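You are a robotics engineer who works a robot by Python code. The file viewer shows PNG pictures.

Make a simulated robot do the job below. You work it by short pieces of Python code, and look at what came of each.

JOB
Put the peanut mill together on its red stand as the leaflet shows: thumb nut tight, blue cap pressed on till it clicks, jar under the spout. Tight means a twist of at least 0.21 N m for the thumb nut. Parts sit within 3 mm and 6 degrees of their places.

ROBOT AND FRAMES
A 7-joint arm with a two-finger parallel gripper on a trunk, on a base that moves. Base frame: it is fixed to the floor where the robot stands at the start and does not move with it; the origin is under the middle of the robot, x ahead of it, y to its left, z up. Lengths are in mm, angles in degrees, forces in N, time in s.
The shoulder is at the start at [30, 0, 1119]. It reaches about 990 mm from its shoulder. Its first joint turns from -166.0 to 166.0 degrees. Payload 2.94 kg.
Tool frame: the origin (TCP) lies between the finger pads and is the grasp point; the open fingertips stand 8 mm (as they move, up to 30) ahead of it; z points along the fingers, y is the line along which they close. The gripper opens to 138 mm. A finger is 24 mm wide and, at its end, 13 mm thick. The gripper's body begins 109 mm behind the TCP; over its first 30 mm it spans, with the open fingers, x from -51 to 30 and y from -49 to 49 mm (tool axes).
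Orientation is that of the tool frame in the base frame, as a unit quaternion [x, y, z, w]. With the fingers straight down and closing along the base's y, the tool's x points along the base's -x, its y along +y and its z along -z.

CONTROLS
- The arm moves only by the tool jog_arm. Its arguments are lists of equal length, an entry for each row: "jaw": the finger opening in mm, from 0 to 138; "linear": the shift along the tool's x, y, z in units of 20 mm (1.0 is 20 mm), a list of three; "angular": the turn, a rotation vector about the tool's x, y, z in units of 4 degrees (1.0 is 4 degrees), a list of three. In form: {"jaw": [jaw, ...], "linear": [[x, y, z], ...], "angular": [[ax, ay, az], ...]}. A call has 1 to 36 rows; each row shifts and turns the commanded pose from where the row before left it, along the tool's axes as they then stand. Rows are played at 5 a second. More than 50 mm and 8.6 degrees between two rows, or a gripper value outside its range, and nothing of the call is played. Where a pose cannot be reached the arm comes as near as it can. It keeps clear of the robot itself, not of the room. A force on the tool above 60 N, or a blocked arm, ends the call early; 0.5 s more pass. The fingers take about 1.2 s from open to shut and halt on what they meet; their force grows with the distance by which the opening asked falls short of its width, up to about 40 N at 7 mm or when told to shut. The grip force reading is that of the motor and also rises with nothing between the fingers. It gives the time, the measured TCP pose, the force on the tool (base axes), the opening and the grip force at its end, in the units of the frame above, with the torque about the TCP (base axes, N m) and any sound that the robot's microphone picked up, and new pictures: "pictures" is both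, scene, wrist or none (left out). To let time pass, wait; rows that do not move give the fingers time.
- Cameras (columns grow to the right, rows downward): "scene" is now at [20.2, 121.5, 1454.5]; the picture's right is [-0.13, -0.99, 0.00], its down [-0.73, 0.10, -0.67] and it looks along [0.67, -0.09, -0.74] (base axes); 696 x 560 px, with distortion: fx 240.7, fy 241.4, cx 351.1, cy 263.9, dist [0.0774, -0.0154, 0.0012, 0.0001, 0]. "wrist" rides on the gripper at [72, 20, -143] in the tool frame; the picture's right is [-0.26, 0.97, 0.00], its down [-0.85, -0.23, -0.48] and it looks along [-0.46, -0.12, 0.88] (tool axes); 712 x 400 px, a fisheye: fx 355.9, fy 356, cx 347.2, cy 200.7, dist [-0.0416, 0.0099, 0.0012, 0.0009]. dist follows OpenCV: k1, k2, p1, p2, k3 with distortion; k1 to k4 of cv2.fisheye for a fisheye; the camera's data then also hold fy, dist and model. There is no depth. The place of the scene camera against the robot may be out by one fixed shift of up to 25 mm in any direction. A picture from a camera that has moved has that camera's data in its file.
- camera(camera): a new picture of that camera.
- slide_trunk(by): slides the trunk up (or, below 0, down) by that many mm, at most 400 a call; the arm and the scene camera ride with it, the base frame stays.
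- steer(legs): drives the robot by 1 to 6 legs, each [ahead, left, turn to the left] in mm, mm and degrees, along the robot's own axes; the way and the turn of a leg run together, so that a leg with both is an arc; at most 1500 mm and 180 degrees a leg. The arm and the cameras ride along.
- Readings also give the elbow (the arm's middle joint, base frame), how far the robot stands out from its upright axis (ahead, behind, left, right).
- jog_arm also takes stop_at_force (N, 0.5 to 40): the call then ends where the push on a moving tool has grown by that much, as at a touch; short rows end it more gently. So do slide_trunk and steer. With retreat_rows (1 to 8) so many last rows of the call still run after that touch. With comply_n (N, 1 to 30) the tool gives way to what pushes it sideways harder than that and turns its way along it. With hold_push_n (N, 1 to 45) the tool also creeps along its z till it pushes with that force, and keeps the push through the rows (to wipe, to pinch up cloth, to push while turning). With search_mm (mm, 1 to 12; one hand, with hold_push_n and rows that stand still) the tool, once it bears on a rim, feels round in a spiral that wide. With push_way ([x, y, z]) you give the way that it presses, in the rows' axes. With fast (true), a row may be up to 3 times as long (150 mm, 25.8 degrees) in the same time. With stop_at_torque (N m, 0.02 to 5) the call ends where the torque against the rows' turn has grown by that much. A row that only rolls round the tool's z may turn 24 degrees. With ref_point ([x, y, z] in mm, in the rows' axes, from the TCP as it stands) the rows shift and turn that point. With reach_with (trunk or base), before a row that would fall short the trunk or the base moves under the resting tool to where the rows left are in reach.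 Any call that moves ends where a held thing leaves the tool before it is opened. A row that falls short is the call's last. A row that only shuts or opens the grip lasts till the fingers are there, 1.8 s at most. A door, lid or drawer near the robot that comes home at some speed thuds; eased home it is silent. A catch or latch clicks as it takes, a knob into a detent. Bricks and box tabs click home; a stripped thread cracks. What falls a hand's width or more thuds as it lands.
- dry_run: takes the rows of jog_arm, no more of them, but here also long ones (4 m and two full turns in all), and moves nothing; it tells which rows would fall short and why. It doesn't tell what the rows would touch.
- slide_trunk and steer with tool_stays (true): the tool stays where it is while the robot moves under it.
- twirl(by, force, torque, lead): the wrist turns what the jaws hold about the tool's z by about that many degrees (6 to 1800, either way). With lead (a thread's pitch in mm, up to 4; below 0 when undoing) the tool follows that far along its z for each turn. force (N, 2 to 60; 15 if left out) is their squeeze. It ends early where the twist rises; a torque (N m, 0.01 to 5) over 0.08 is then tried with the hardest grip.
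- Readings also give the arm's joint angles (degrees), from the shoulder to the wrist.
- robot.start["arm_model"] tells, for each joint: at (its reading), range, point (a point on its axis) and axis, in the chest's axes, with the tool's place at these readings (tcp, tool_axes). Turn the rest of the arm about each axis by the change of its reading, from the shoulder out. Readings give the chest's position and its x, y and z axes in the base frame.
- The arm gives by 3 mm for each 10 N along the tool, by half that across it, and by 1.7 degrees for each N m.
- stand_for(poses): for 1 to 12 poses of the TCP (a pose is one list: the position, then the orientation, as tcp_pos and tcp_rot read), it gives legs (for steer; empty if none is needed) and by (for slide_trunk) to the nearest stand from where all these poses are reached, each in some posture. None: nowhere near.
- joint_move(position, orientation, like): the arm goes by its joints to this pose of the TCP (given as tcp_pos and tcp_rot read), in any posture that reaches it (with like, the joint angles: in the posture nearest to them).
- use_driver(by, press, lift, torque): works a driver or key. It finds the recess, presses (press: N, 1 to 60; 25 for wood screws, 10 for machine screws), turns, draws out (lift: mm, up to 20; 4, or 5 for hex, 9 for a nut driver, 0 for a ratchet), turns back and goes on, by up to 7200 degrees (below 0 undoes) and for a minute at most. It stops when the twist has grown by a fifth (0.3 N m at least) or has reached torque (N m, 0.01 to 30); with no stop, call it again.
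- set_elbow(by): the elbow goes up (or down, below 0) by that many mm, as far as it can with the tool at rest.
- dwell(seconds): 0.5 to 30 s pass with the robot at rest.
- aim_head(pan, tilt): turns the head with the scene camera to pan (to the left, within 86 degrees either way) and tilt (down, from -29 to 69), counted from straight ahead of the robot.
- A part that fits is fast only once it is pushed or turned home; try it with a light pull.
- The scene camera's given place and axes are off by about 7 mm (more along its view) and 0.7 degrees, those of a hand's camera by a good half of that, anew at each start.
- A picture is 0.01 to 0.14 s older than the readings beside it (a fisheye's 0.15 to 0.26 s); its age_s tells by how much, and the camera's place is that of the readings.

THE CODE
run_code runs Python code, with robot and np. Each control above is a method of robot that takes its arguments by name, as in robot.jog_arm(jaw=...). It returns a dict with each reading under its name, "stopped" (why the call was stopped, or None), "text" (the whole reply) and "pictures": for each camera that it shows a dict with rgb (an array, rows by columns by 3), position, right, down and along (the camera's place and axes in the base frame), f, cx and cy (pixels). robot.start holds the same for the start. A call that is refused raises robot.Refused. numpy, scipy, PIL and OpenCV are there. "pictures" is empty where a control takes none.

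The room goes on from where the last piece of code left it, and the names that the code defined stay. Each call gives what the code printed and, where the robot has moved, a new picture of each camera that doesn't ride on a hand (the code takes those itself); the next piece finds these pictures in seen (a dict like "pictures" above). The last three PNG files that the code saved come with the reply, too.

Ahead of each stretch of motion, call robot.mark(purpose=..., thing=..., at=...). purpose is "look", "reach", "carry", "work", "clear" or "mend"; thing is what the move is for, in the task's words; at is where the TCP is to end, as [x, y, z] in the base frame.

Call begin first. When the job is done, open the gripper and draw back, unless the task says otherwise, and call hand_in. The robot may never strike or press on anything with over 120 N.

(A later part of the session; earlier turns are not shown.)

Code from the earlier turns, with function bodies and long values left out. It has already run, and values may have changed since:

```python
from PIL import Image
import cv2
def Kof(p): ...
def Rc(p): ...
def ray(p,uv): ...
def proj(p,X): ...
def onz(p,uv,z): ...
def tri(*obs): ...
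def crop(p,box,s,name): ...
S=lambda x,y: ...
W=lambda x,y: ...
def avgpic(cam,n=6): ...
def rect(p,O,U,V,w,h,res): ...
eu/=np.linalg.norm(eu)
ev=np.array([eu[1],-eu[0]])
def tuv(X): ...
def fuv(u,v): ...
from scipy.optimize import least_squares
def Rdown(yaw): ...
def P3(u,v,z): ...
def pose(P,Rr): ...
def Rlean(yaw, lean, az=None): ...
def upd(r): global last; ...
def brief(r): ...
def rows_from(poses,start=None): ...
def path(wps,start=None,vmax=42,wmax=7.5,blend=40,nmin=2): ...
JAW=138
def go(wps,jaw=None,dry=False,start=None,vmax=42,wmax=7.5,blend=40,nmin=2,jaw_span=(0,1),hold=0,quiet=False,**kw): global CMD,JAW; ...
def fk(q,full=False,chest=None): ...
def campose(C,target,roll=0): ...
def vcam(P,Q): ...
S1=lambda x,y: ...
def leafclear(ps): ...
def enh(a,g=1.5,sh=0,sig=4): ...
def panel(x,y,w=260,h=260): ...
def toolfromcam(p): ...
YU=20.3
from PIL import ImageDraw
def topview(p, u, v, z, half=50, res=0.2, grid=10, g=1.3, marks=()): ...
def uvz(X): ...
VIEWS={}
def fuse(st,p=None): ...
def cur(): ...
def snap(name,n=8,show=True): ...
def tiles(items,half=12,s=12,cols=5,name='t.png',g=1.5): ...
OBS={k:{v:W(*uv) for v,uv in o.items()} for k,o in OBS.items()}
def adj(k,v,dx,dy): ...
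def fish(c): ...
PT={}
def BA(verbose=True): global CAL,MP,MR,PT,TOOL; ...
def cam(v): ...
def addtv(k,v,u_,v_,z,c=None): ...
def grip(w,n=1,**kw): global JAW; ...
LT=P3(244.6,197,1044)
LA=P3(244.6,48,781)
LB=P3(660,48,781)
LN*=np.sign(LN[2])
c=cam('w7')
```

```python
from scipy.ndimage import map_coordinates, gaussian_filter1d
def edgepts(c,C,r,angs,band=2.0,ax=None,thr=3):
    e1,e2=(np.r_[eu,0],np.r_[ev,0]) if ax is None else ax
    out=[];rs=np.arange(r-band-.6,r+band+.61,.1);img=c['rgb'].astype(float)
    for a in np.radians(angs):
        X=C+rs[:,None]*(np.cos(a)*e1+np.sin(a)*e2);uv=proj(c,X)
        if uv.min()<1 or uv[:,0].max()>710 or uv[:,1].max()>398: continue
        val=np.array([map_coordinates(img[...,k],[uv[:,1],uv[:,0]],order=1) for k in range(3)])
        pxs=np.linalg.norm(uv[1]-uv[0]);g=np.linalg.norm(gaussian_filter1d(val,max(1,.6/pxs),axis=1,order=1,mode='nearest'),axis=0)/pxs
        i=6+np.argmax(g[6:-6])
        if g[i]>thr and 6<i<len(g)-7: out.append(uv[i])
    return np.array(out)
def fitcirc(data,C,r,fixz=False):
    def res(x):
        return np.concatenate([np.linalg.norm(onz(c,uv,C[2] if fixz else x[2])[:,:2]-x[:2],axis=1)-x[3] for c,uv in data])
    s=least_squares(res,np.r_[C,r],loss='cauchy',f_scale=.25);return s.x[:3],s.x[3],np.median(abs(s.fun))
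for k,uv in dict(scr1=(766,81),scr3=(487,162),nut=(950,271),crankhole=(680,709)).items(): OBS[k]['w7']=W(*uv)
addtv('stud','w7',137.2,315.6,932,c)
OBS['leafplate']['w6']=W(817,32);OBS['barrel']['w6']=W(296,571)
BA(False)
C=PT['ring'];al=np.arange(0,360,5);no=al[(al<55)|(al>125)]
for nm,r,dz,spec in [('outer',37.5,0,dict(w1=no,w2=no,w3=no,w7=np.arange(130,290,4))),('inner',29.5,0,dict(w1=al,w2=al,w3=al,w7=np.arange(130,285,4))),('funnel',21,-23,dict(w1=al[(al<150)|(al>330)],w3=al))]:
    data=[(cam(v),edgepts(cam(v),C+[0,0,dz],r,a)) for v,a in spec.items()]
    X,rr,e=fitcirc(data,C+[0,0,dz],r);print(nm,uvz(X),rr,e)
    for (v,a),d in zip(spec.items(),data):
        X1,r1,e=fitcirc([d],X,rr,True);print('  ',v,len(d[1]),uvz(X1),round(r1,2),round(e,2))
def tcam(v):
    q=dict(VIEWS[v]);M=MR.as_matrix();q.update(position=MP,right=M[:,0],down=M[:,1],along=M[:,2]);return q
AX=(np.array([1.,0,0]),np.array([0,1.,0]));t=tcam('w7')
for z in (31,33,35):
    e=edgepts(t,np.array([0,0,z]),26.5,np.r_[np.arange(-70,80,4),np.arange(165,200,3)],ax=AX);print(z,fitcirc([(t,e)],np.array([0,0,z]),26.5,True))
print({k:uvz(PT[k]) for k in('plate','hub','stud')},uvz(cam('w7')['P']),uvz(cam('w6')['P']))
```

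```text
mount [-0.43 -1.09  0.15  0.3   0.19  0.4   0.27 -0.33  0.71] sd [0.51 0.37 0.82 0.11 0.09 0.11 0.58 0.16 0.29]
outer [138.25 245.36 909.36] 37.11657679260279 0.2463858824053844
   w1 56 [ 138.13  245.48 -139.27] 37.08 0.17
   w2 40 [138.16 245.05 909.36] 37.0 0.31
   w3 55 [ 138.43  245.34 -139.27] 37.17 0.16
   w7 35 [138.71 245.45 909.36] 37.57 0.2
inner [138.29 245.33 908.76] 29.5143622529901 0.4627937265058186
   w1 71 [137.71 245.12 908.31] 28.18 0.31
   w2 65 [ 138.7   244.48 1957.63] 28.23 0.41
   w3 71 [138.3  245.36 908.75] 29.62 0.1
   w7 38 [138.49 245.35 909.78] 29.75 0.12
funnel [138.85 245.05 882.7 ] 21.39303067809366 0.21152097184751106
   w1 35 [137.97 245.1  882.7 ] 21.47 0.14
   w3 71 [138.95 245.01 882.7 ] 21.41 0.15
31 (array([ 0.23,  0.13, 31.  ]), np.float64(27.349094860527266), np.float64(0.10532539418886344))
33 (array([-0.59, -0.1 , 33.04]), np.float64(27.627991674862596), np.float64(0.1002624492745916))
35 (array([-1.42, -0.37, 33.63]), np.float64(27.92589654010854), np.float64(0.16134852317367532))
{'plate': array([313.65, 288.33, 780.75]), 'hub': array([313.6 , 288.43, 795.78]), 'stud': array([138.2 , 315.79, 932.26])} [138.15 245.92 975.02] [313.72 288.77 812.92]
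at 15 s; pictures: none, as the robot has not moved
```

```python
RU,RV=138.3,245.35
r=go([(P3(RU,RV,950),Rdown(YU)),(P3(RU,RV,914),Rdown(YU))],vmax=6,blend=3,stop_at_force=6)
w8=snap('w8')
```

```text
{'stopped': "stopped in row 11: the force on the tool changed by as much as was asked; the commanded pose now lies on the row's line, as far along as the tool got", 'clock': 18.3, 'tcp_pos': [521.2, -19.4, 924.4], 'tcp_rot': [-0.175, 0.985, 0.0, -0.001], 'force': [-1.2, -0.7, 0.1], 'moment': [-0.01, -0.03, -0.01], 'grip_width': 17.9, 'grip_force': 37.7, 'joint angles': [-10.9, 22.4, -4.5, 116.8, 2.6, 41.0, -15.5], 'elbow': [268.9, -43.2, 1438.1]}
  > joints allow a turn about the tool's z of: [240.0, -210.0]
  > stopped in row 11: the force on the tool changed by as much as was asked; the commanded pose now lies on the row's line, as far along as the tool got
err [ 1.01  0.91 10.91] [-0.02  0.11 -0.08]
w8 tcp [139.26 244.71 924.4 ] fk [139.71 244.92 925.17] cam [140.51 244.5  924.15] chest [72.2, -71.2, 1119.6]
at 18 s; pictures: scene, w8.png
```

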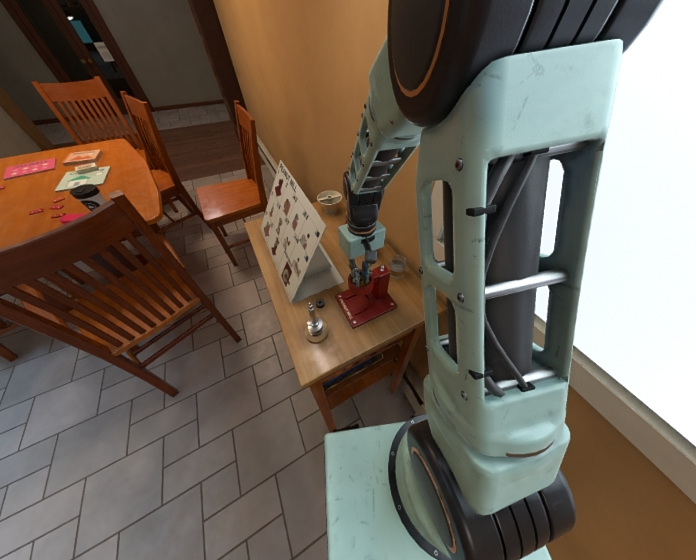

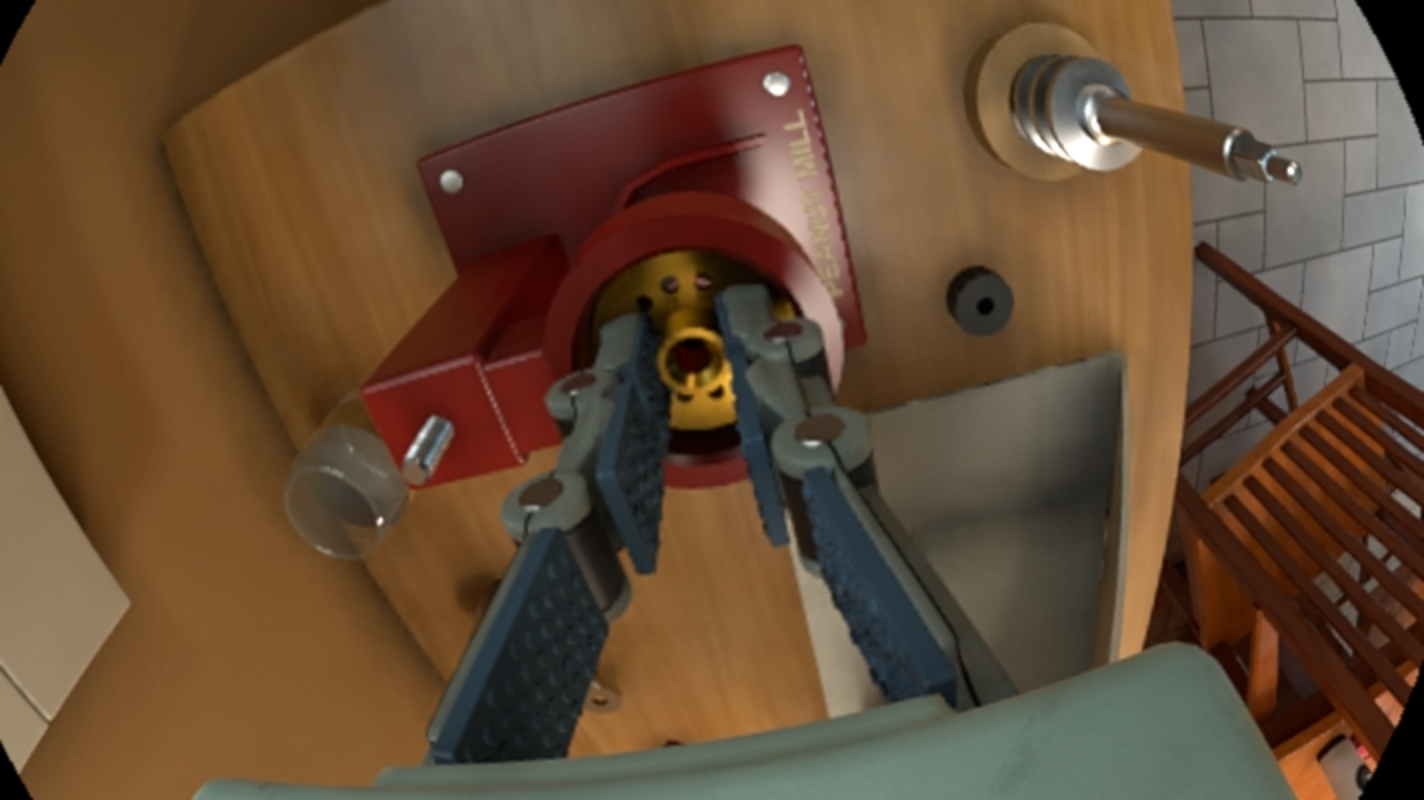

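```python
r=go([(P3(RU+.1,RV,922.5),Rdown(YU)),(P3(RU+.1,RV,913),Rdown(YU))],vmax=2.5,blend=1,stop_at_force=8)
print(uvz(cur()[0]))
w9=snap('w9',show=False)
```

```text
{'stopped': "stopped in row 4: the force on the tool changed by as much as was asked; the commanded pose now lies on the row's line, as far along as the tool got", 'clock': 19.7, 'tcp_pos': [520.8, -19.4, 925.0], 'tcp_rot': [-0.175, 0.985, 0.0, 0.0], 'force': [0.6, 0.6, 0.7], 'moment': [-0.01, 0.0, -0.01], 'grip_width': 17.9, 'grip_force': 38.0, 'joint angles': [-10.8, 22.2, -4.5, 117.1, 2.7, 40.7, -15.6], 'elbow': [267.8, -40.3, 1439.5]}
  > joints allow a turn about the tool's z of: [240.0, -210.0]
  > stopped in row 4: the force on the tool changed by as much as was asked; the commanded pose now lies on the row's line, as far along as the tool got
err [ 0.36  0.52 12.14] [ 0.05 -0.05 -0.13]
[138.92 244.99 925.14]
w9 tcp [138.88 244.57 925.  ] fk [138.94 245.2  925.21] cam [138.24 244.24 924.96] chest [72.1, -71.2, 1119.5]
at 20 s; pictures: scene
```

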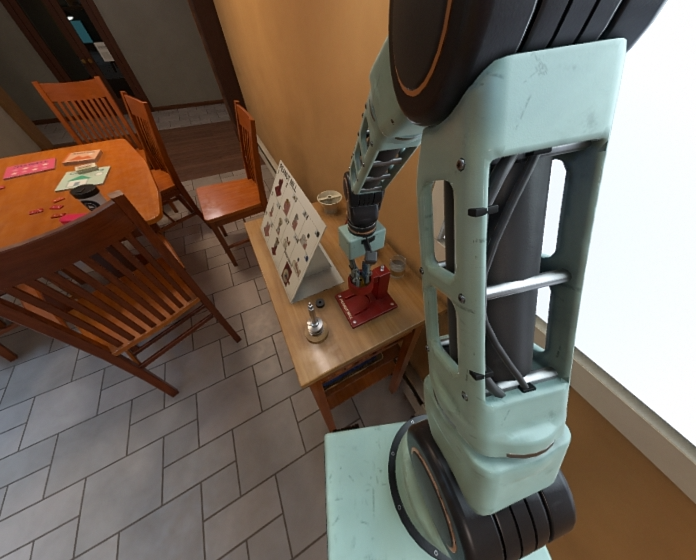

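```python
def circ(C,r,n=90,ax=None):
    a=np.linspace(0,2*np.pi,n);e1,e2=AX if ax is None else ax;return np.array(C)+r*(np.cos(a)[:,None]*e1+np.sin(a)[:,None]*e2)
def overlay(c,center,half,curves,s=None,size=700,g=1.5,gamma=1,dots=True):
    x,y=proj(c,center);s=size/(2*half);M=np.array([[1/s,0,x-half],[0,1/s,y-half]])
    a=cv2.warpAffine(c['rgb'],M,(size,size),flags=cv2.INTER_CUBIC|cv2.WARP_INVERSE_MAP)
    im=Image.fromarray(enh(255*(a/255.)**gamma,g));d=ImageDraw.Draw(im)
    for X,col in zip(curves,['lime','cyan','yellow','magenta','white','orange']*4):
        uv=(np.atleast_2d(proj(c,X))-[x-half,y-half])*s
        if dots:
            for q in uv: d.ellipse([q[0]-1,q[1]-1,q[0]+1,q[1]+1],fill=col)
        else: d.line([tuple(q) for q in uv],fill=col)
    return np.array(im)
cv=[circ(P3(RU,RV,909),29.6,40),circ(P3(RU,RV,889),21.4,30),circ(P3(RU,RV,883),21.4,30),circ(P3(RU,RV,889),28,30)]
Image.fromarray(np.vstack([np.hstack([overlay(cam(v),P3(RU,RV,895),h,k,size=500,g=1.3,gamma=.6) for v,h in(('w1',30),('w2',30),('w7',55))]) for k in([],cv)])).save('b.png')
```

```text
at 20 s; pictures: b.png
```

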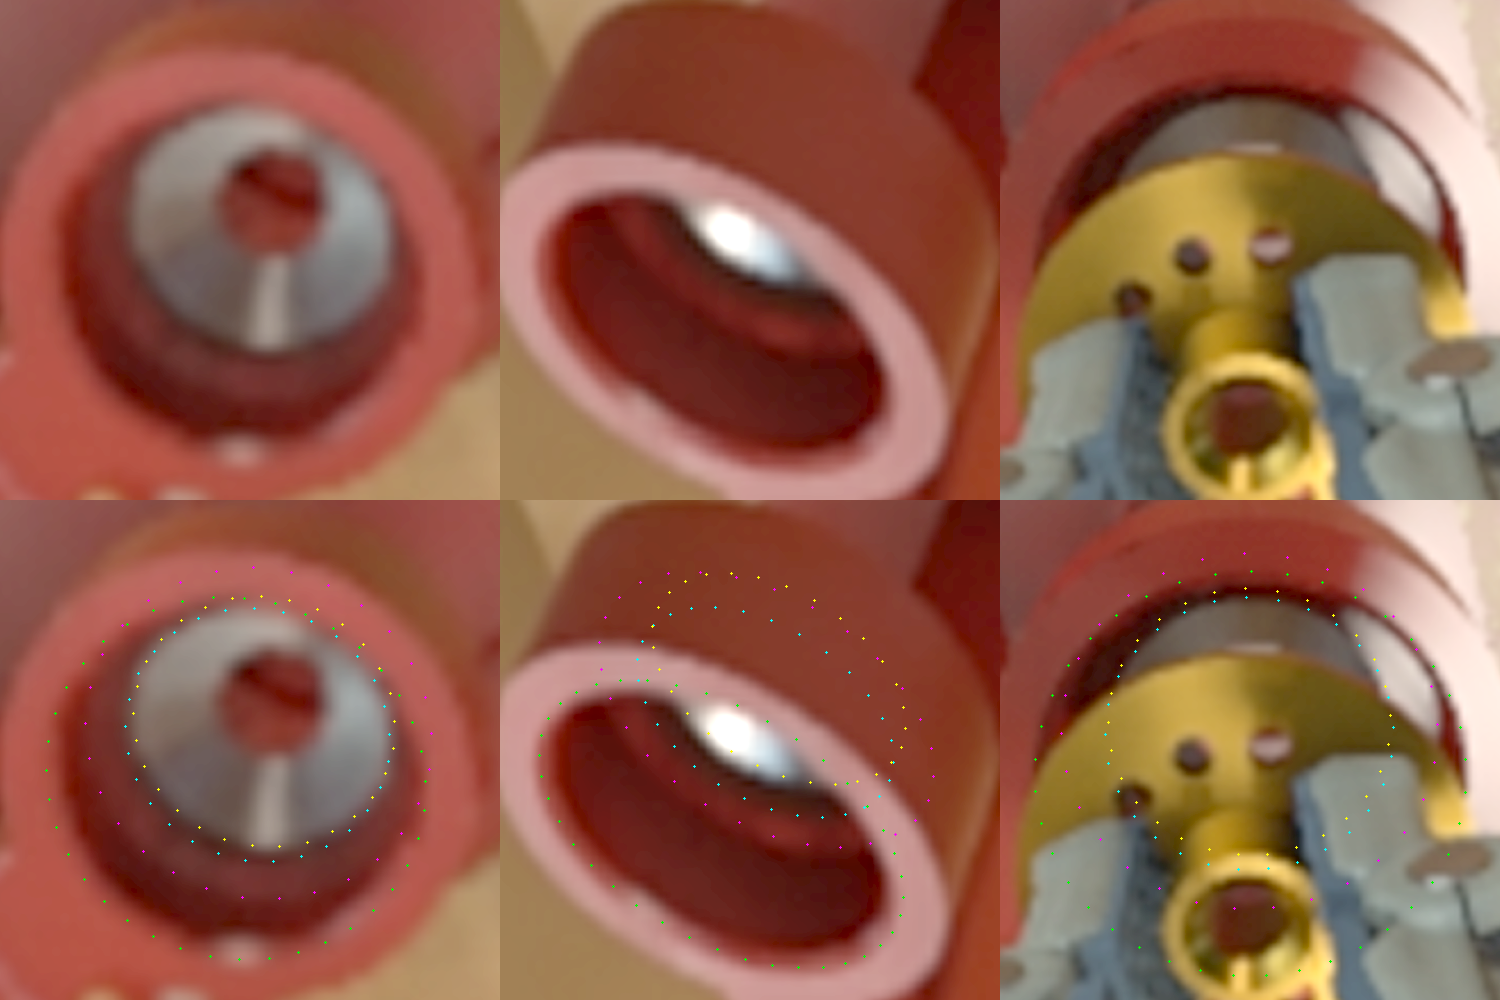

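```python
robot.mark(purpose='clear',thing='brass grinding plate',at=P3(RU,RV,990).tolist())
grip(22.5)
go([(P3(RU,RV,950),Rdown(YU)),(P3(RU+3,RV+3,1000),Rdown(YU))],jaw=75,jaw_span=(.55,1),vmax=22,blend=10)
w10=snap('w10')
print('sill',[ (uvz(x[0]),x[1]) for x in [tri((cam('w3'),W(310,323)),(cam('w7'),W(196,523)),(cam('w8'),W(131,603)))]])
print('BR',[ (uvz(x[0]),x[1]) for x in [tri((cam('w3'),W(322,36)),(cam('w7'),W(222,121)),(cam('w8'),W(165,133)),(cam('w1'),W(299,296)))]])
```

```text
{'stopped': None, 'clock': 20.3, 'tcp_pos': [520.6, -21.4, 925.0], 'tcp_rot': [-0.175, 0.985, 0.0, 0.0], 'force': [0.3, 0.1, 0.8], 'moment': [0.04, -0.03, -0.01], 'grip_width': 21.9, 'grip_force': 0.1, 'joint angles': [-10.7, 22.1, -4.5, 117.2, 2.7, 40.7, -15.7], 'elbow': [266.2, -41.5, 1441.5]}
  > mean force: [0.01, 0.18, 0.56]
  > joints allow a turn about the tool's z of: [240.0, -210.0]
{'stopped': None, 'clock': 21.8, 'tcp_pos': [524.2, -22.2, 1000.3], 'tcp_rot': [-0.177, 0.984, 0.001, 0.003], 'force': [1.1, -0.3, 0.2], 'moment': [0.02, -0.01, -0.01], 'grip_width': 74.6, 'grip_force': 0.0, 'joint angles': [-10.9, 15.0, -4.8, 112.7, 1.6, 52.1, -15.0], 'elbow': [224.2, -51.4, 1456.3]}
  > joints allow a turn about the tool's z of: [240.0, -210.0]
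err [-0.08  0.4  -0.05] [ 0.09 -0.28  0.02]
w10 tcp [ 141.1   248.37 1000.3 ] fk [141.5  247.73 999.78] cam [142.14 246.68 999.94] chest [72.2, -71.1, 1119.6]
sill [(array([157.87, 457.32, 939.38]), array([0.38, 0.56, 0.19]))]
BR [(array([  0.19, 482.18, 770.39]), array([0.99, 0.97, 1.73, 2.96]))]
at 22 s; pictures: scene, w10.png
```

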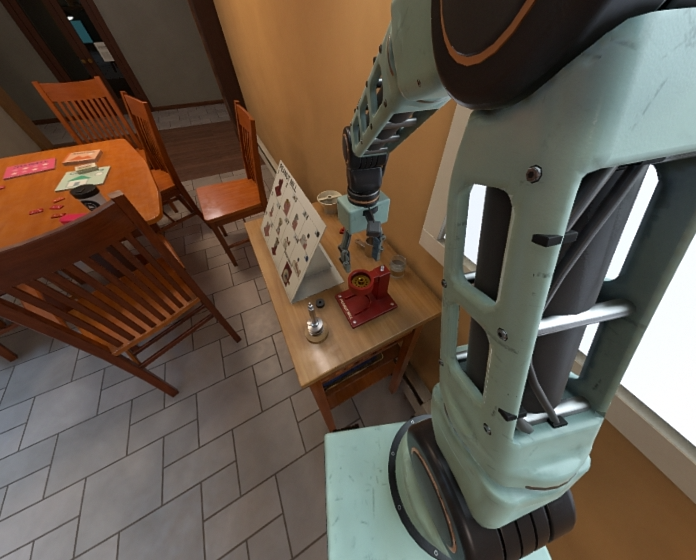

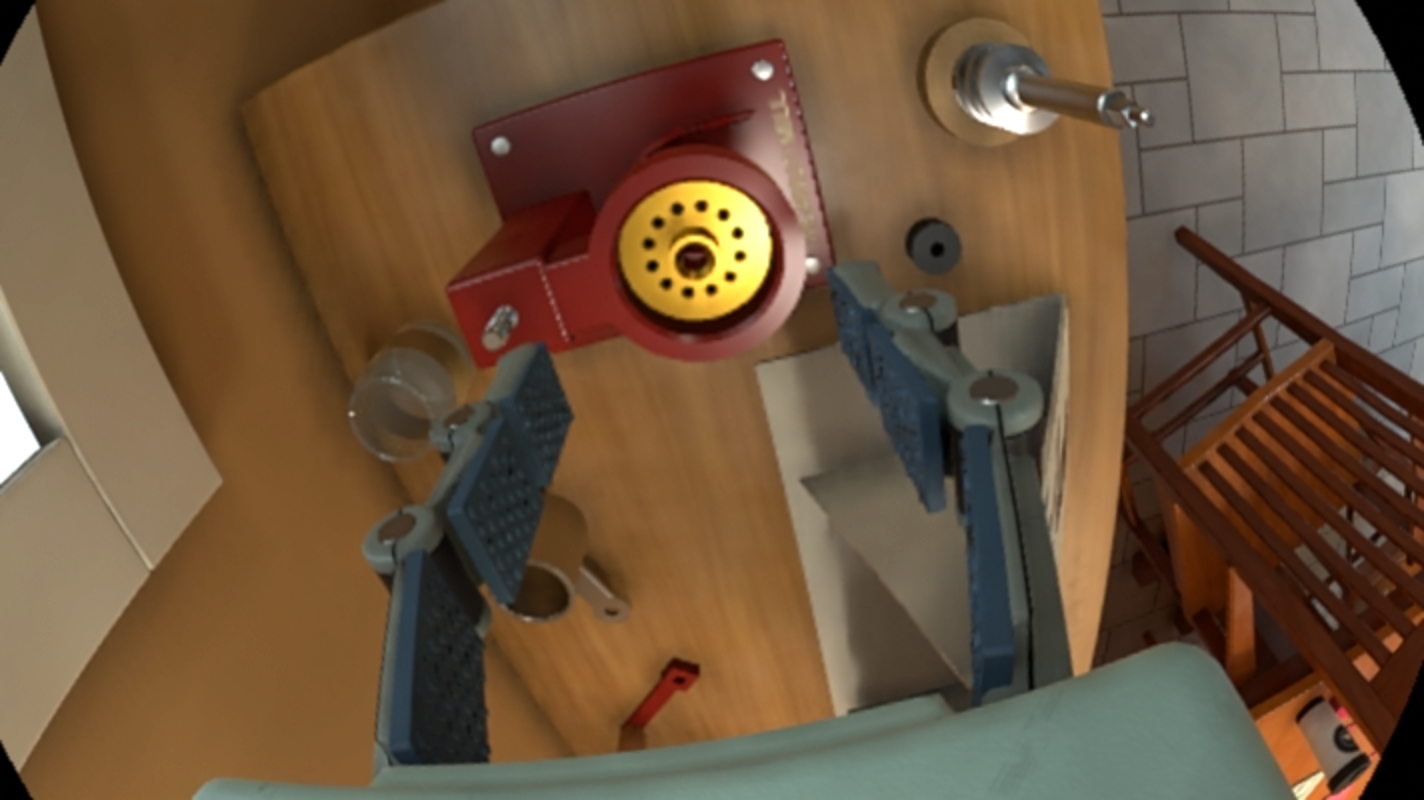

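```python
for k,uv in dict(scr1=(776,84),scr3=(451,181),nut=(986,306)).items(): OBS[k]['w8']=W(*uv)
for k,uv in dict(scr1=(763,70),scr3=(501,145),nut=(937,249),lug=(610,608),leafplate=(754,366),crankhole=(680,680)).items(): OBS[k]['w10']=W(*uv)
BA(False);print({k:uvz(PT[k]) for k in('barrel','lug','stud','nut')})
robot.mark(purpose='reach',thing='steel barrel with lug',at=P3(322.8,396.9,838).tolist())
go([(P3(240,345,1000),Rdown(31)),(P3(315,393,965),Rdown(39.6)),(P3(322.8,396.9,900),Rdown(39.6))],jaw=78,vmax=38)
w11=snap('w11');c=cam('w11')
Image.fromarray(np.hstack([topview(c,323,397,837,45,.125,marks=[(322.8,396.9,27.3)]),topview(c,375,380,797,45,.125,marks=[(389.6,373.5,4)])])).save('b.png')
```

```text
mount [-0.48 -1.11  0.22  0.31  0.19  0.4   0.24 -0.34  0.69] sd [0.51 0.36 0.8  0.11 0.09 0.11 0.57 0.16 0.29]
{'barrel': array([321.85, 395.87, 839.03]), 'lug': array([390.18, 374.47, 794.56]), 'stud': array([138.22, 315.66, 932.4 ]), 'nut': array([195.47, 129.81, 797.8 ])}
{'stopped': None, 'clock': 24.1, 'tcp_pos': [746.2, -99.4, 899.2], 'tcp_rot': [-0.34, 0.94, 0.001, -0.002], 'force': [0.0, -0.2, -0.5], 'moment': [-0.03, -0.01, 0.03], 'grip_width': 77.6, 'grip_force': 0.1, 'joint angles': [1.8, 55.6, -1.3, 60.4, 1.1, 64.3, -42.8], 'elbow': [417.9, -82.0, 1293.9]}
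  > joints allow a turn about the tool's z of: [240.0, -150.0]
err [-0.09 -0.83 -0.14] [-0.04  0.28  0.17]
w11 tcp [322.53 397.79 899.2 ] fk [322.38 397.57 900.2 ] cam [322.85 396.73 899.85] chest [72.1, -71.2, 1119.7]
at 24 s; pictures: scene, w11.png, b.png
```

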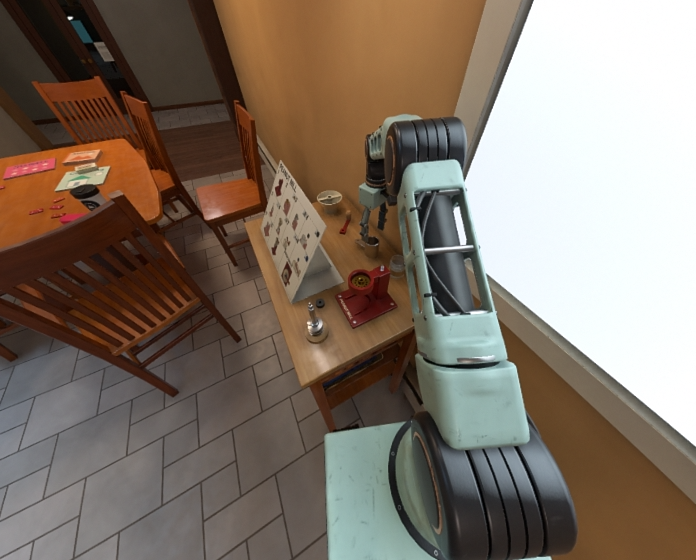

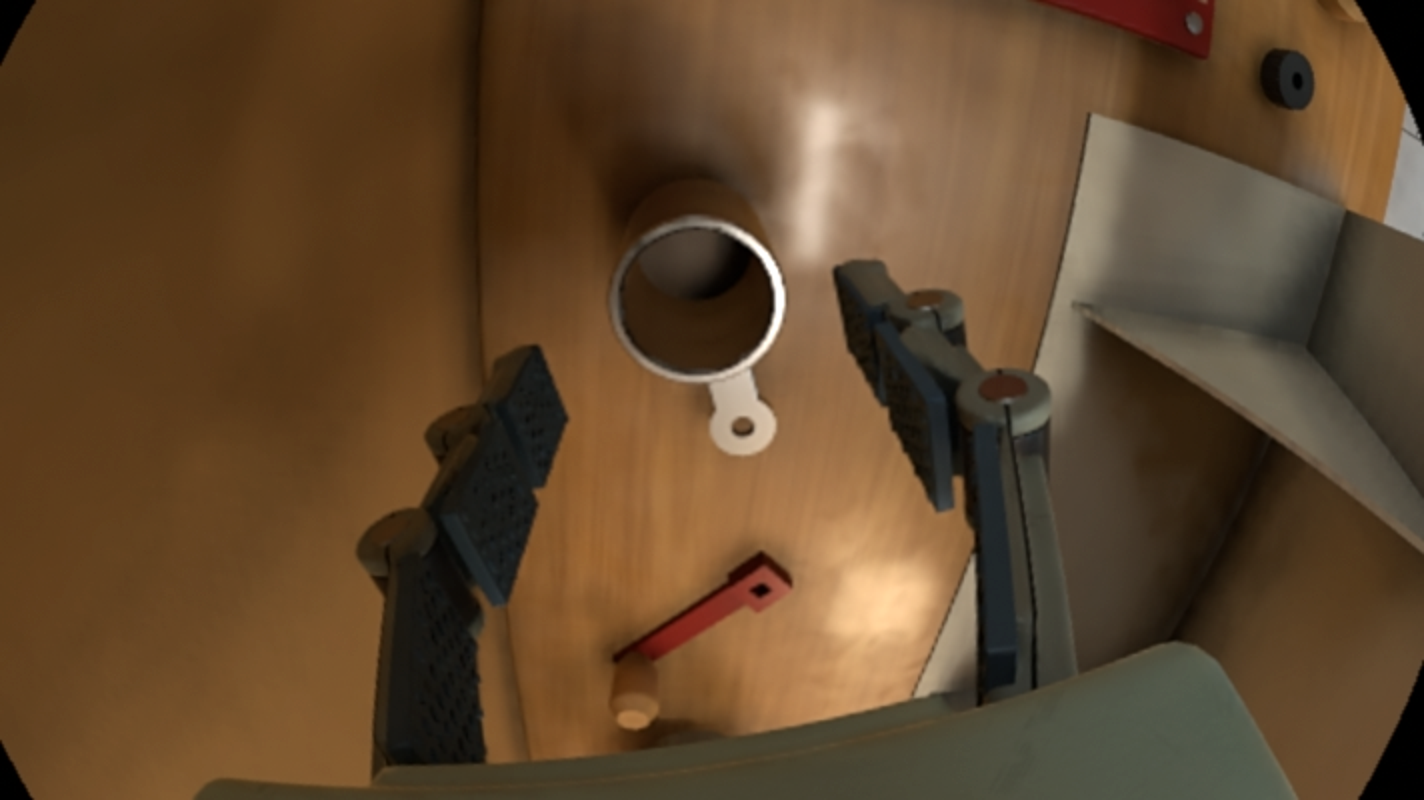

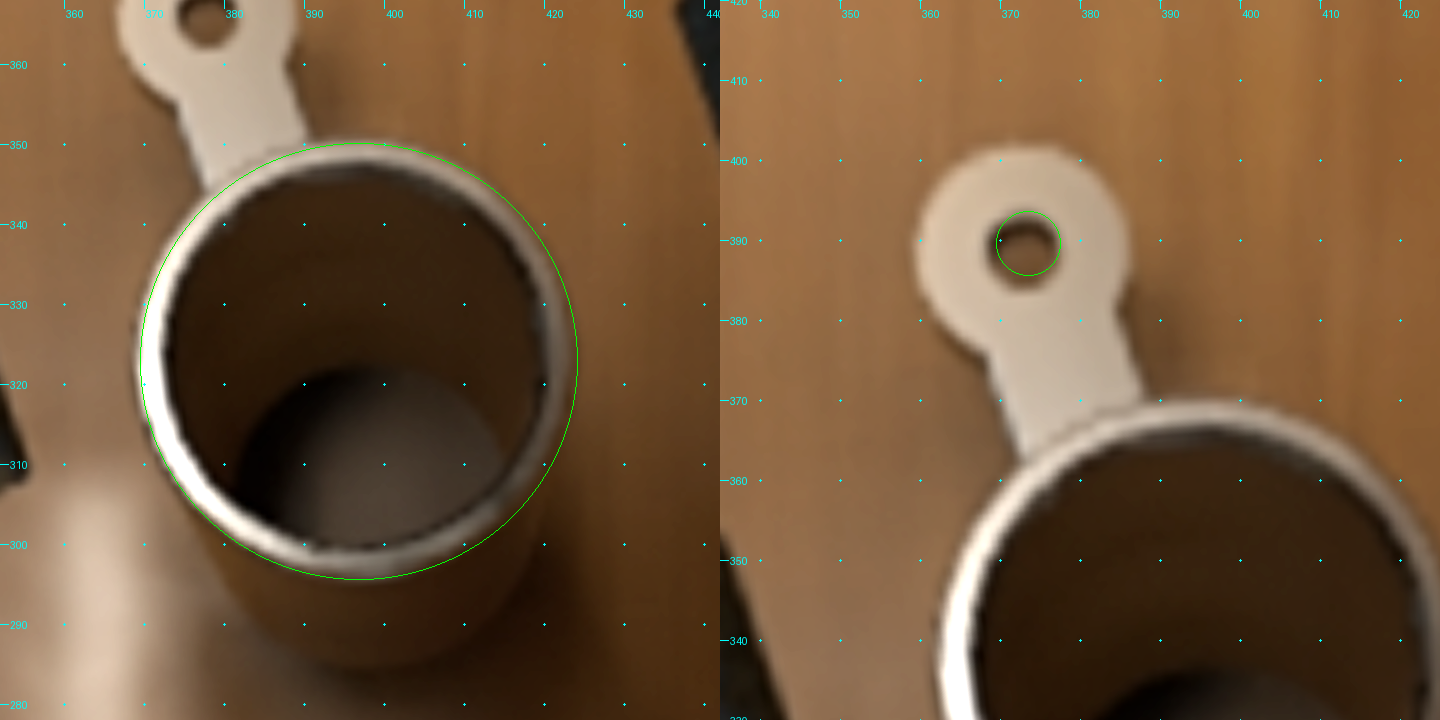

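```python
addtv('barrel','w11',323.3,396.2,837,c);addtv('lug','w11',388.7,372.8,797,c)
for k,uv in dict(scr2=(1194,22),nut=(1297,81),leafplate=(1090,113),crankhole=(761,590)).items(): OBS[k]['w11']=W(*uv)
BA()
b=uvz(PT['barrel']);l=uvz(PT['lug']);d=PT['lug']-PT['barrel'];YB=np.degrees(np.arctan2(d[1],d[0]));print(YB,np.linalg.norm(d[:2]))
go([(P3(b[0],b[1],839),Rdown(YB))],jaw=68,vmax=28)
grip(44)
w12=snap('w12')
```

```text
w0 [ 0.89  1.    0.39  0.03 -0.03  0.01] rms 0.33 []
w1 [ 0.11 -0.2   0.12  0.02  0.01  0.02] rms 0.31 []
w2 [-0.03  0.42 -0.13  0.08  0.05 -0.01] rms 0.41 []
w3 [-0.59  0.2   0.23  0.02 -0.05  0.01] rms 0.23 []
w4 [ 0.07 -0.6  -0.68 -0.07  0.05  0.07] rms 0.36 []
w5 [ 0.04 -0.2   0.85 -0.04 -0.01 -0.04] rms 0.46 [('barrel', array([-0.8,  1. ]))]
w6 [ 0.09  0.09 -0.39  0.01  0.    0.  ] rms 0.26 []
w7 [ 0.98  0.14  0.03 -0.01 -0.13 -0.04] rms 0.13 []
w8 [-0.19 -0.16 -0.22 -0.03  0.02 -0.02] rms 0.09 []
w10 [ 0.12 -0.08 -0.22 -0.04  0.01  0.07] rms 0.39 []
w11 [-0.57  0.24  0.47  0.12  0.08 -0.04] rms 0.29 []
f [-0.12 -0.05] f [ 0.17 -0.13] f [-0.65  0.12] f [1.24 0.55] f [ 0.55 -0.47] f [-0.68  0.24] f [0.24 0.26] f [0.73 0.29] 
scr1 [ 86.32 197.02 791.4 ] [0.59 0.48 0.91]
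scr2 [190.3  197.18 791.41] [0.6  0.45 0.89]
scr3 [ 85.59 331.23 791.4 ] [0.56 0.55 0.92]
scr4 [189.95 331.64 791.43] [0.67 0.55 0.92]
nut [195.68 129.58 797.19] [0.6  0.45 0.87]
stud [138.3  315.86 931.84] [0.56 0.41 1.08]
plate [313.96 288.35 780.13] [0.7  0.36 1.64]
hub [313.91 288.45 795.21] [0.71 0.35 1.64]
leafplate [243.64 238.94 780.99] [0.55 0.41 1.24]
crankhole [483.17 352.08 789.71] [1.17 0.52 1.45]
lug [387.22 372.44 798.85] [0.94 0.47 1.54]
barrel [321.92 395.71 839.12] [0.69 0.46 1.11]
ring [138.26 245.65 907.06] [0.66 0.6  1.32]
leaftop [ 244.55  199.15 1042.81] [1.12 0.67 1.52]
mount [-0.49 -1.29  0.11  0.34  0.24  0.43  0.26 -0.35  0.7 ] sd [0.49 0.35 0.78 0.1  0.08 0.1  0.57 0.16 0.28]
39.91274156063932 69.32487604207908
{'stopped': None, 'clock': 25.4, 'tcp_pos': [744.5, -96.9, 838.1], 'tcp_rot': [-0.341, 0.94, -0.002, 0.0], 'force': [0.1, -1.4, 0.1], 'moment': [0.0, -0.01, -0.03], 'grip_width': 67.9, 'grip_force': 0.1, 'joint angles': [1.7, 60.0, -1.1, 62.5, 1.0, 57.3, -42.6], 'elbow': [431.5, -81.1, 1268.0]}
  > joints allow a turn about the tool's z of: [240.0, -150.0]
err [-0.12  0.56 -0.39] [-0.15 -0.16 -0.08]
{'stopped': None, 'clock': 26.1, 'tcp_pos': [744.6, -97.0, 838.0], 'tcp_rot': [-0.341, 0.94, -0.002, 0.0], 'force': [0.2, 0.4, -0.2], 'moment': [-0.02, 0.02, 0.0], 'grip_width': 53.6, 'grip_force': 39.0, 'joint angles': [1.7, 60.0, -1.1, 62.6, 1.0, 57.2, -42.6], 'elbow': [431.5, -81.1, 1268.0]}
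  > mean force: [0.01, -0.25, 0.06]
  > joints allow a turn about the tool's z of: [240.0, -150.0]
w12 tcp [321.86 394.99 838.  ] fk [321.81 395.26 838.22] cam [321.06 394.71 836.26] chest [72.1, -71.2, 1119.6]
at 26 s; pictures: scene, w12.png
```

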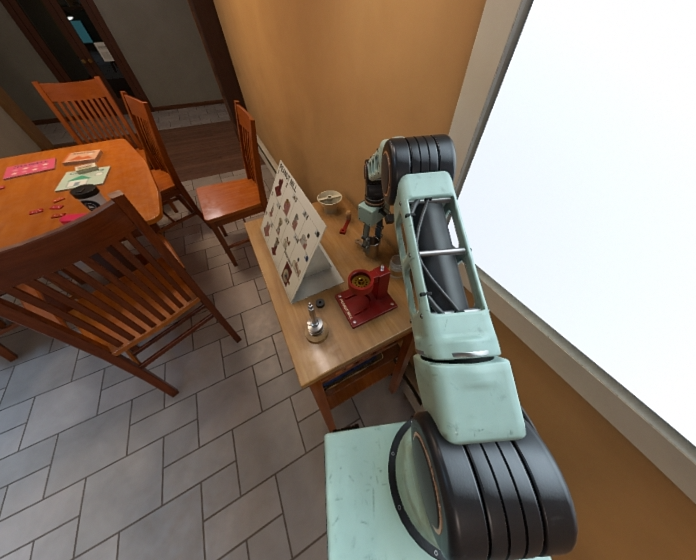

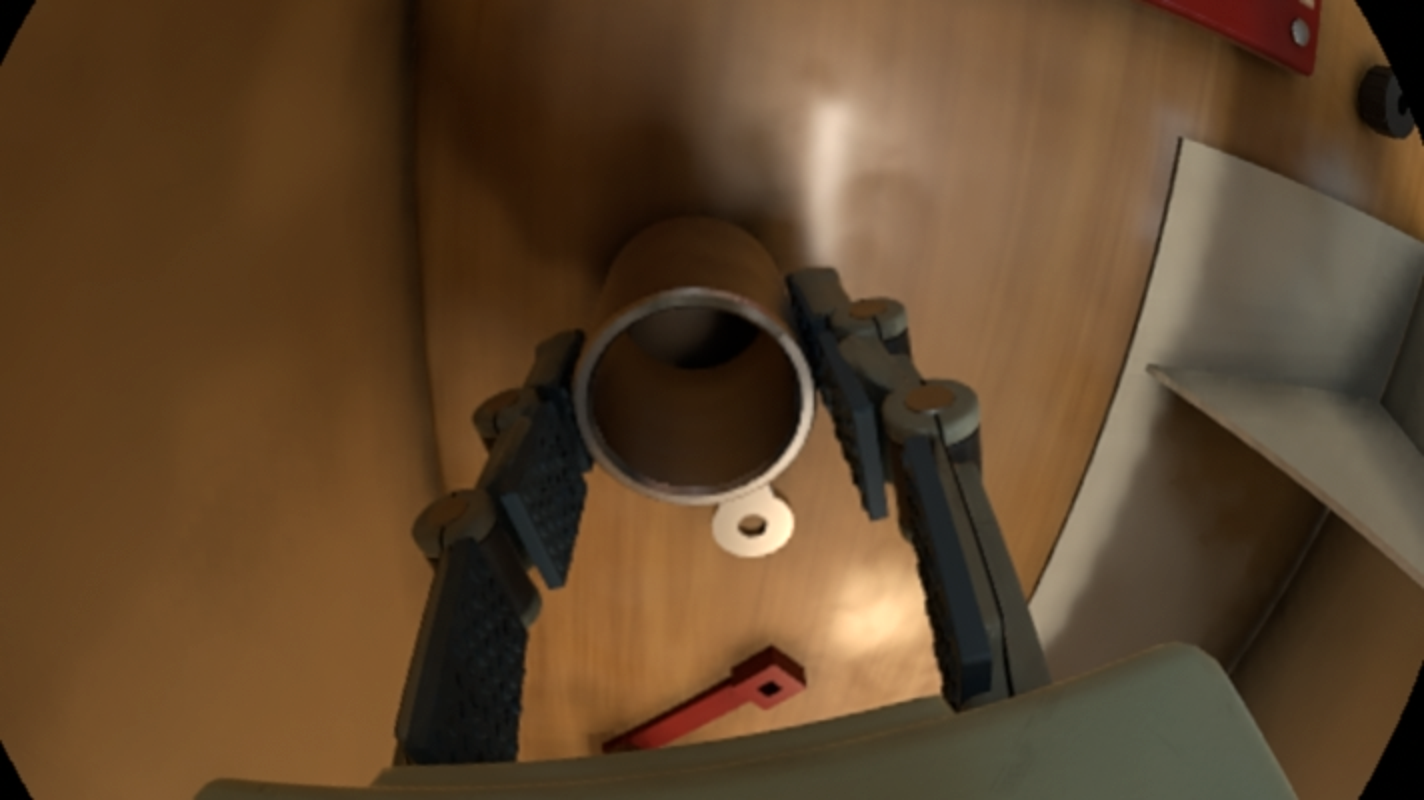

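```python
def hp(jaw):
    k=jaw/2
    return np.array([[x,s*y,z] for x in(-12,12) for s in(-1,1) for y,z in((k+14,30),(k+22,-5),(k+30,-50),(k+30,-68))]+[[x,y,z] for x in(-51,30) for y in(-50,50) for z in(-109,-145,-180,-230,-272)]+[[x,y,z] for x in(55,100) for y in (0,50) for z in (-130,-170)])
YS=YU-90
wp=[(P3(315,392,960),Rdown(YB-5)),(P3(250,345,1035),Rdown(-5)),(P3(150,260,1035),Rdown(-62)),(P3(RU,RV,1020),Rdown(YS)),(P3(RU,RV,992),Rdown(YS))]
HP=hp(54);ps=go(wp,dry=True,vmax=36,blend=25);print(leafclear(ps))
robot.mark(purpose='carry',thing='steel barrel with lug',at=P3(RU,RV,953).tolist())
go(wp,vmax=36,blend=25)
w13=snap('w13');c=cam('w13');t=tcam('w13')
for z in(-3,-1,1):
    e=edgepts(t,np.array([0,0,z]),27,np.r_[np.arange(-60,60,4),np.arange(120,240,4)],ax=AX,band=1.3);print(z,fitcirc([(t,e)],np.array([0,0,z]),27,True))
for z in(37,39,41):
    e=edgepts(t,np.array([-70,0,z]),13.3,np.arange(70,290,6),ax=AX,band=2);print(z,fitcirc([(t,e)],np.array([-70,0,z]),13.3,True))
Image.fromarray(np.hstack([topview(c,138.4,245.7,908.5,45,.125,marks=[(RU,RV,37.3),(RU,RV,29.6)]),topview(c,138.4,315.7,932,45,.125,marks=[(138.3,315.8,3)])])).save('b.png')
```

```text
20 rows: every row is in reach
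[134.32 133.74 134.01 133.88 131.36 123.24 113.68 105.8  101.16  94.82  85.66  77.24  70.19  65.05  62.24  62.14  64.57  65.2   61.62  61.28]
{'stopped': None, 'clock': 30.5, 'tcp_pos': [521.2, -19.3, 992.5], 'tcp_rot': [0.572, 0.82, 0.0, 0.0], 'force': [-0.3, 0.3, -2.1], 'moment': [0.0, 0.02, 0.0], 'grip_width': 53.6, 'grip_force': 38.2, 'joint angles': [-26.5, 16.4, -22.5, 113.6, 8.1, 51.5, 69.5], 'elbow': [225.7, -21.1, 1455.2]}
  > joints allow a turn about the tool's z of: [150.0, -300.0]
err [0.48 1.02 0.26] [ 0.08  0.04 -0.06]
w13 tcp [139.29 244.61 992.5 ] fk [139.02 244.54 992.15] cam [138.93 244.28 992.06] chest [72.4, -71.1, 1119.5]
-3 (array([ 0.19, -0.13, -3.  ]), np.float64(26.264120937385368), np.float64(0.13483626003947435))
-1 (array([-0.66, -0.63, -0.9 ]), np.float64(26.654465370631428), np.float64(0.17107445146175593))
1 (array([0.12, 0.34, 0.6 ]), np.float64(26.341460880958056), np.float64(0.3817385451021771))
37 (array([-69.39,   0.32,  37.  ]), np.float64(13.172042472639525), np.float64(0.06751889869330086))
39 (array([-70.95,   0.12,  39.  ]), np.float64(13.308373017211876), np.float64(0.060088158625436705))
41 (array([-72.38,  -0.08,  41.61]), np.float64(13.455054077965807), np.float64(0.06318658476606309))
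at 30 s; pictures: scene, w13.png, b.png
```

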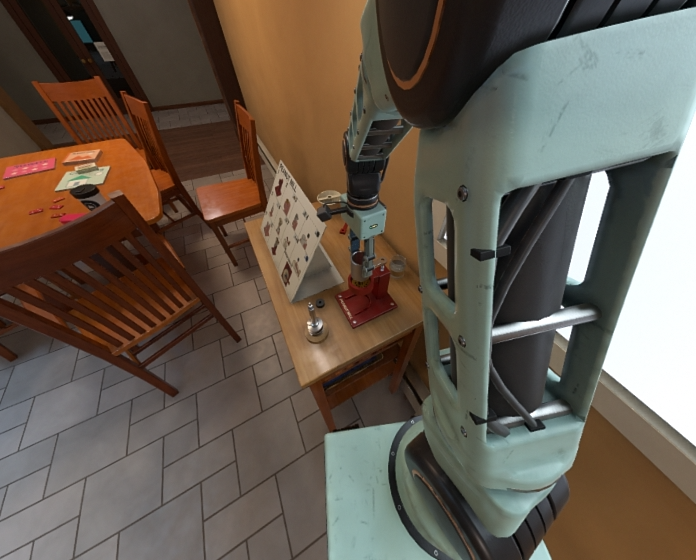

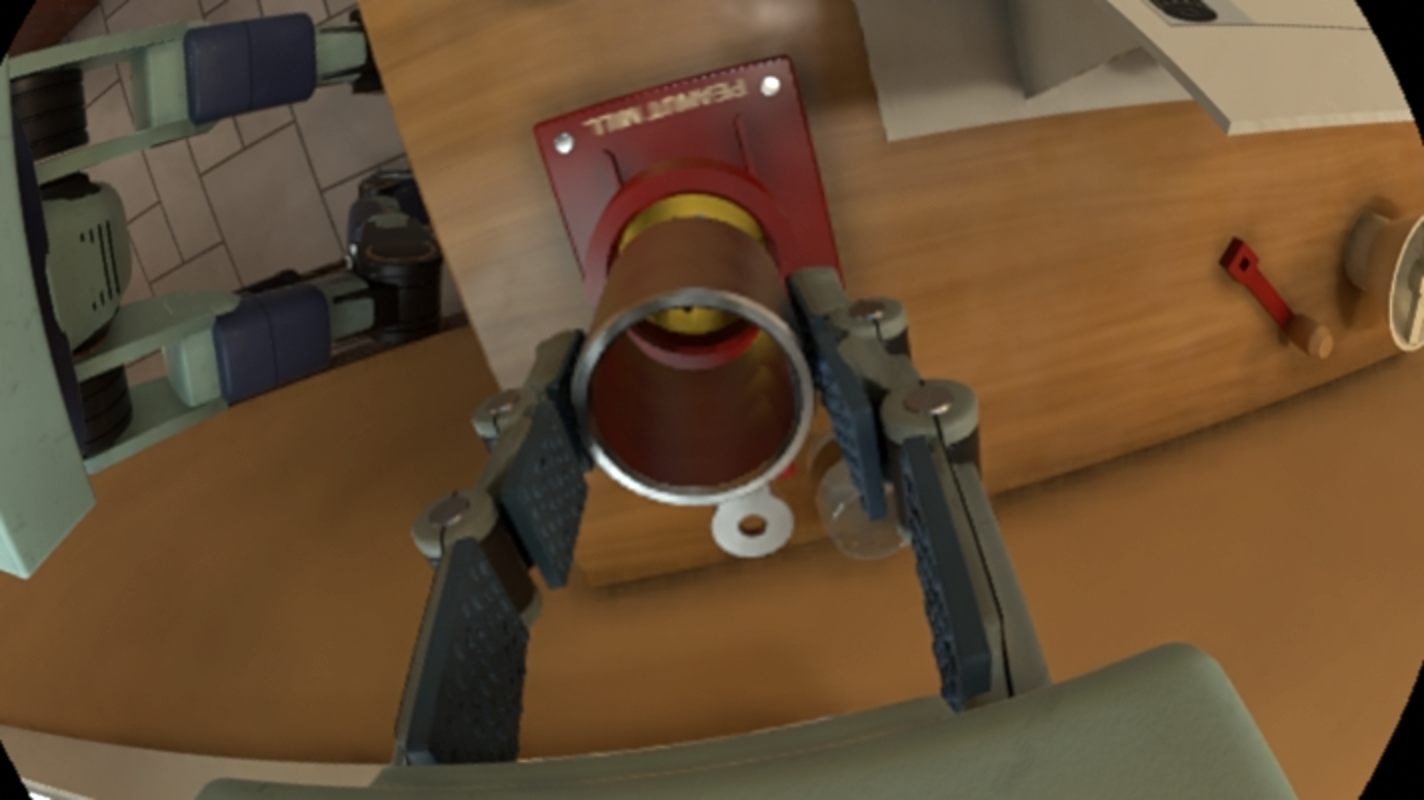

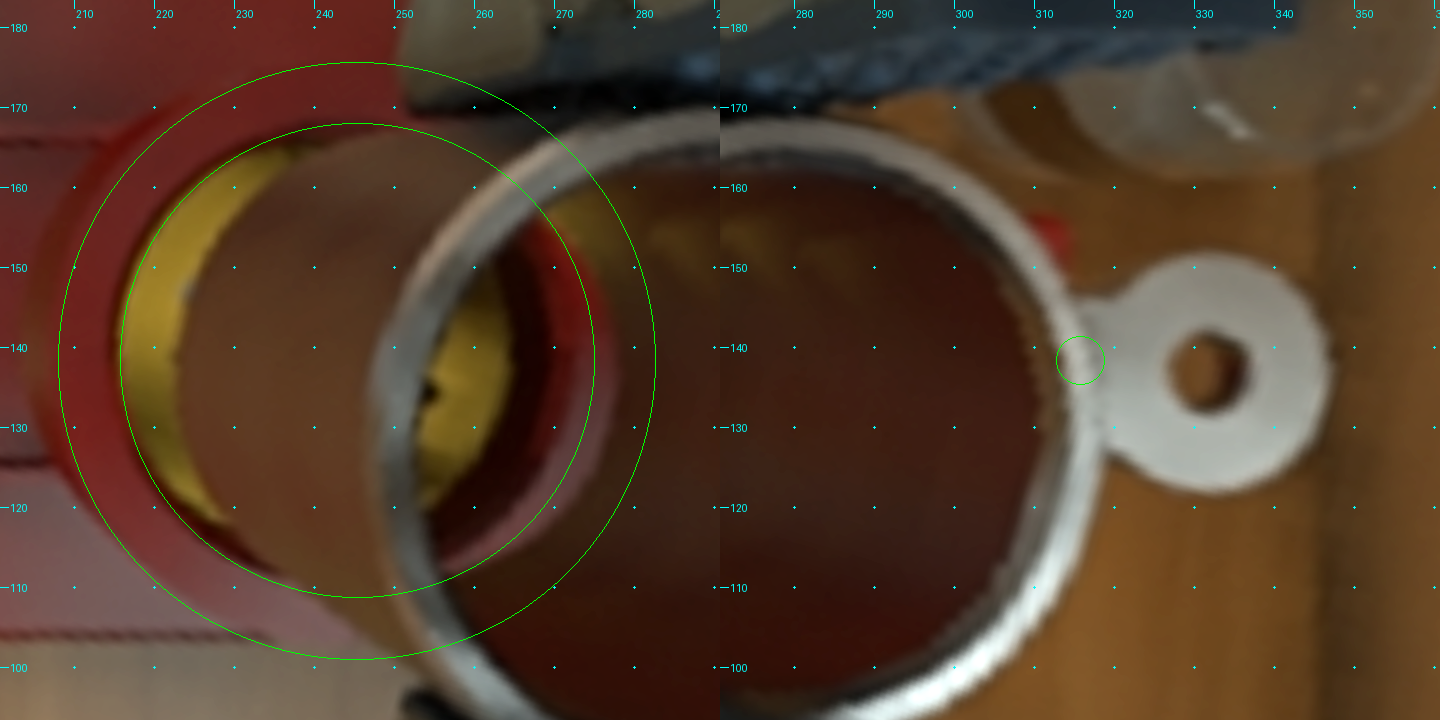

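```python
for k,uv in dict(scr1=(564,144),scr2=(770,86),leafplate=(889,142),crankhole=(1244,264),leaftop=(1229,134)).items(): OBS[k]['w13']=W(*uv)
for k,uv in dict(scr2=(1300,32),leafplate=(1182,138),crankhole=(770,689)).items(): OBS[k]['w12']=W(*uv)
BA()
C=P3(RU,RV,908.5)
for nm,r,spec in [('outer',37.3,dict(w1=no,w2=no,w3=no,w7=np.arange(130,290,4),w10=np.r_[np.arange(-60,50,4)],w13=np.arange(195,350,4))),('inner',29.6,dict(w3=al,w7=np.arange(130,285,4),w13=np.arange(220,340,4)))]:
    data=[(cam(v),edgepts(cam(v),C,r,a,band=1.4)) for v,a in spec.items()]
    X,rr,e=fitcirc(data,C,r);print(nm,uvz(X),rr,e)
print('tool',uvz(cam('w13')['P']),uvz(cur()[0]))
```

```text
w0 [ 1.03  1.08 -0.08  0.02 -0.03  0.02] rms 0.46 [('leaftop', array([ 0.1, -1.4]))]
w1 [ 0.1  -0.12 -0.04  0.02  0.01  0.03] rms 0.33 []
w2 [-0.08  0.48 -0.17  0.09  0.05 -0.01] rms 0.42 [('ring', array([-0.4, -1. ]))]
w3 [-0.7   0.26  0.02  0.03 -0.07  0.02] rms 0.32 [('leaftop', array([-0.1, -1.1]))]
w4 [ 0.07 -0.56 -0.74 -0.07  0.05  0.08] rms 0.38 []
w5 [ 0.08 -0.14  0.9  -0.04 -0.02 -0.03] rms 0.46 []
w6 [ 0.16  0.12 -0.35  0.01 -0.    0.  ] rms 0.24 []
w7 [ 1.1   0.2  -0.03 -0.   -0.13 -0.04] rms 0.13 []
w8 [-0.06 -0.08 -0.21 -0.02  0.01 -0.02] rms 0.08 []
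w10 [ 0.21 -0.03 -0.27 -0.03  0.    0.08] rms 0.38 []
w11 [-0.64  0.37  0.5   0.14  0.09 -0.03] rms 0.26 []
w12 [-0.04 -0.26 -0.49 -0.04 -0.    0.01] rms 0.15 []
w13 [-0.17 -0.37  2.81  0.01 -0.   -0.06] rms 0.46 [('leaftop', array([1.1, 0.4]))]
f [-0.24 -0.05] f [ 0.05 -0.2 ] f [-0.51 -0.02] f [1.38 0.36] f [ 0.66 -0.48] f [-0.56  0.2 ] f [0.11 0.29] f [0.6  0.29] 
scr1 [ 86.93 197.11 791.24] [0.44 0.4  0.79]
scr2 [190.72 197.15 791.31] [0.42 0.36 0.76]
scr3 [ 86.12 331.09 791.27] [0.45 0.47 0.8 ]
scr4 [190.32 331.52 791.3 ] [0.59 0.5  0.8 ]
nut [196.1  129.73 797.05] [0.45 0.38 0.79]
stud [138.63 315.74 931.58] [0.49 0.39 0.98]
plate [314.27 288.35 779.95] [0.64 0.32 1.57]
hub [314.22 288.46 794.98] [0.66 0.32 1.59]
leafplate [244.07 239.07 780.78] [0.4  0.35 0.96]
crankhole [483.01 351.9  789.83] [0.92 0.48 1.15]
lug [387.28 372.28 798.9 ] [0.88 0.45 1.44]
barrel [322.14 395.54 838.88] [0.64 0.43 1.02]
ring [138.63 245.64 906.72] [0.58 0.58 1.26]
leaftop [ 244.88  198.85 1040.89] [1.09 0.48 1.42]
mount [-0.72 -1.37  0.7   0.3   0.25  0.45  0.02 -0.41  0.52] sd [0.42 0.31 0.63 0.09 0.07 0.08 0.54 0.15 0.24]
outer [138.72 245.07 909.38] 37.162135858589295 0.22883459931473737
inner [138.28 245.34 911.1 ] 29.39726516703973 0.1399561077479312
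tool [138.78 244.78 995.02] [139.11 244.56 992.26]
at 30 s; pictures: none, as the robot has not moved
```

```python
RU,RV=138.6,245.2
r=go([(P3(RU,RV-.3,985),Rdown(YS)),(P3(RU,RV-.3,946),Rdown(YS))],vmax=5,blend=3,stop_at_force=9)
print(uvz(cur()[0]))
w14=snap('w14')
```

```text
{'stopped': "stopped in row 11: the force on the tool changed by as much as was asked; the commanded pose now lies on the row's line, as far along as the tool got", 'clock': 33.2, 'tcp_pos': [519.5, -21.2, 953.9], 'tcp_rot': [0.572, 0.82, 0.0, -0.001], 'force': [0.1, -0.6, 1.2], 'moment': [0.06, -0.05, 0.01], 'grip_width': 53.6, 'grip_force': 38.4, 'joint angles': [-25.2, 20.0, -21.5, 116.0, 10.3, 45.7, 67.4], 'elbow': [247.5, -17.7, 1445.7]}
  > joints allow a turn about the tool's z of: [150.0, -300.0]
  > stopped in row 11: the force on the tool changed by as much as was asked; the commanded pose now lies on the row's line, as far along as the tool got
err [-0.59 -1.29  8.36] [ 0.12  0.   -0.06]
[137.6  245.91 954.36]
w14 tcp [137.04 245.8  953.9 ] fk [137.88 245.96 954.58] cam [136.76 244.74 954.66] chest [72.2, -71.1, 1119.4]
at 33 s; pictures: scene, w14.png
```

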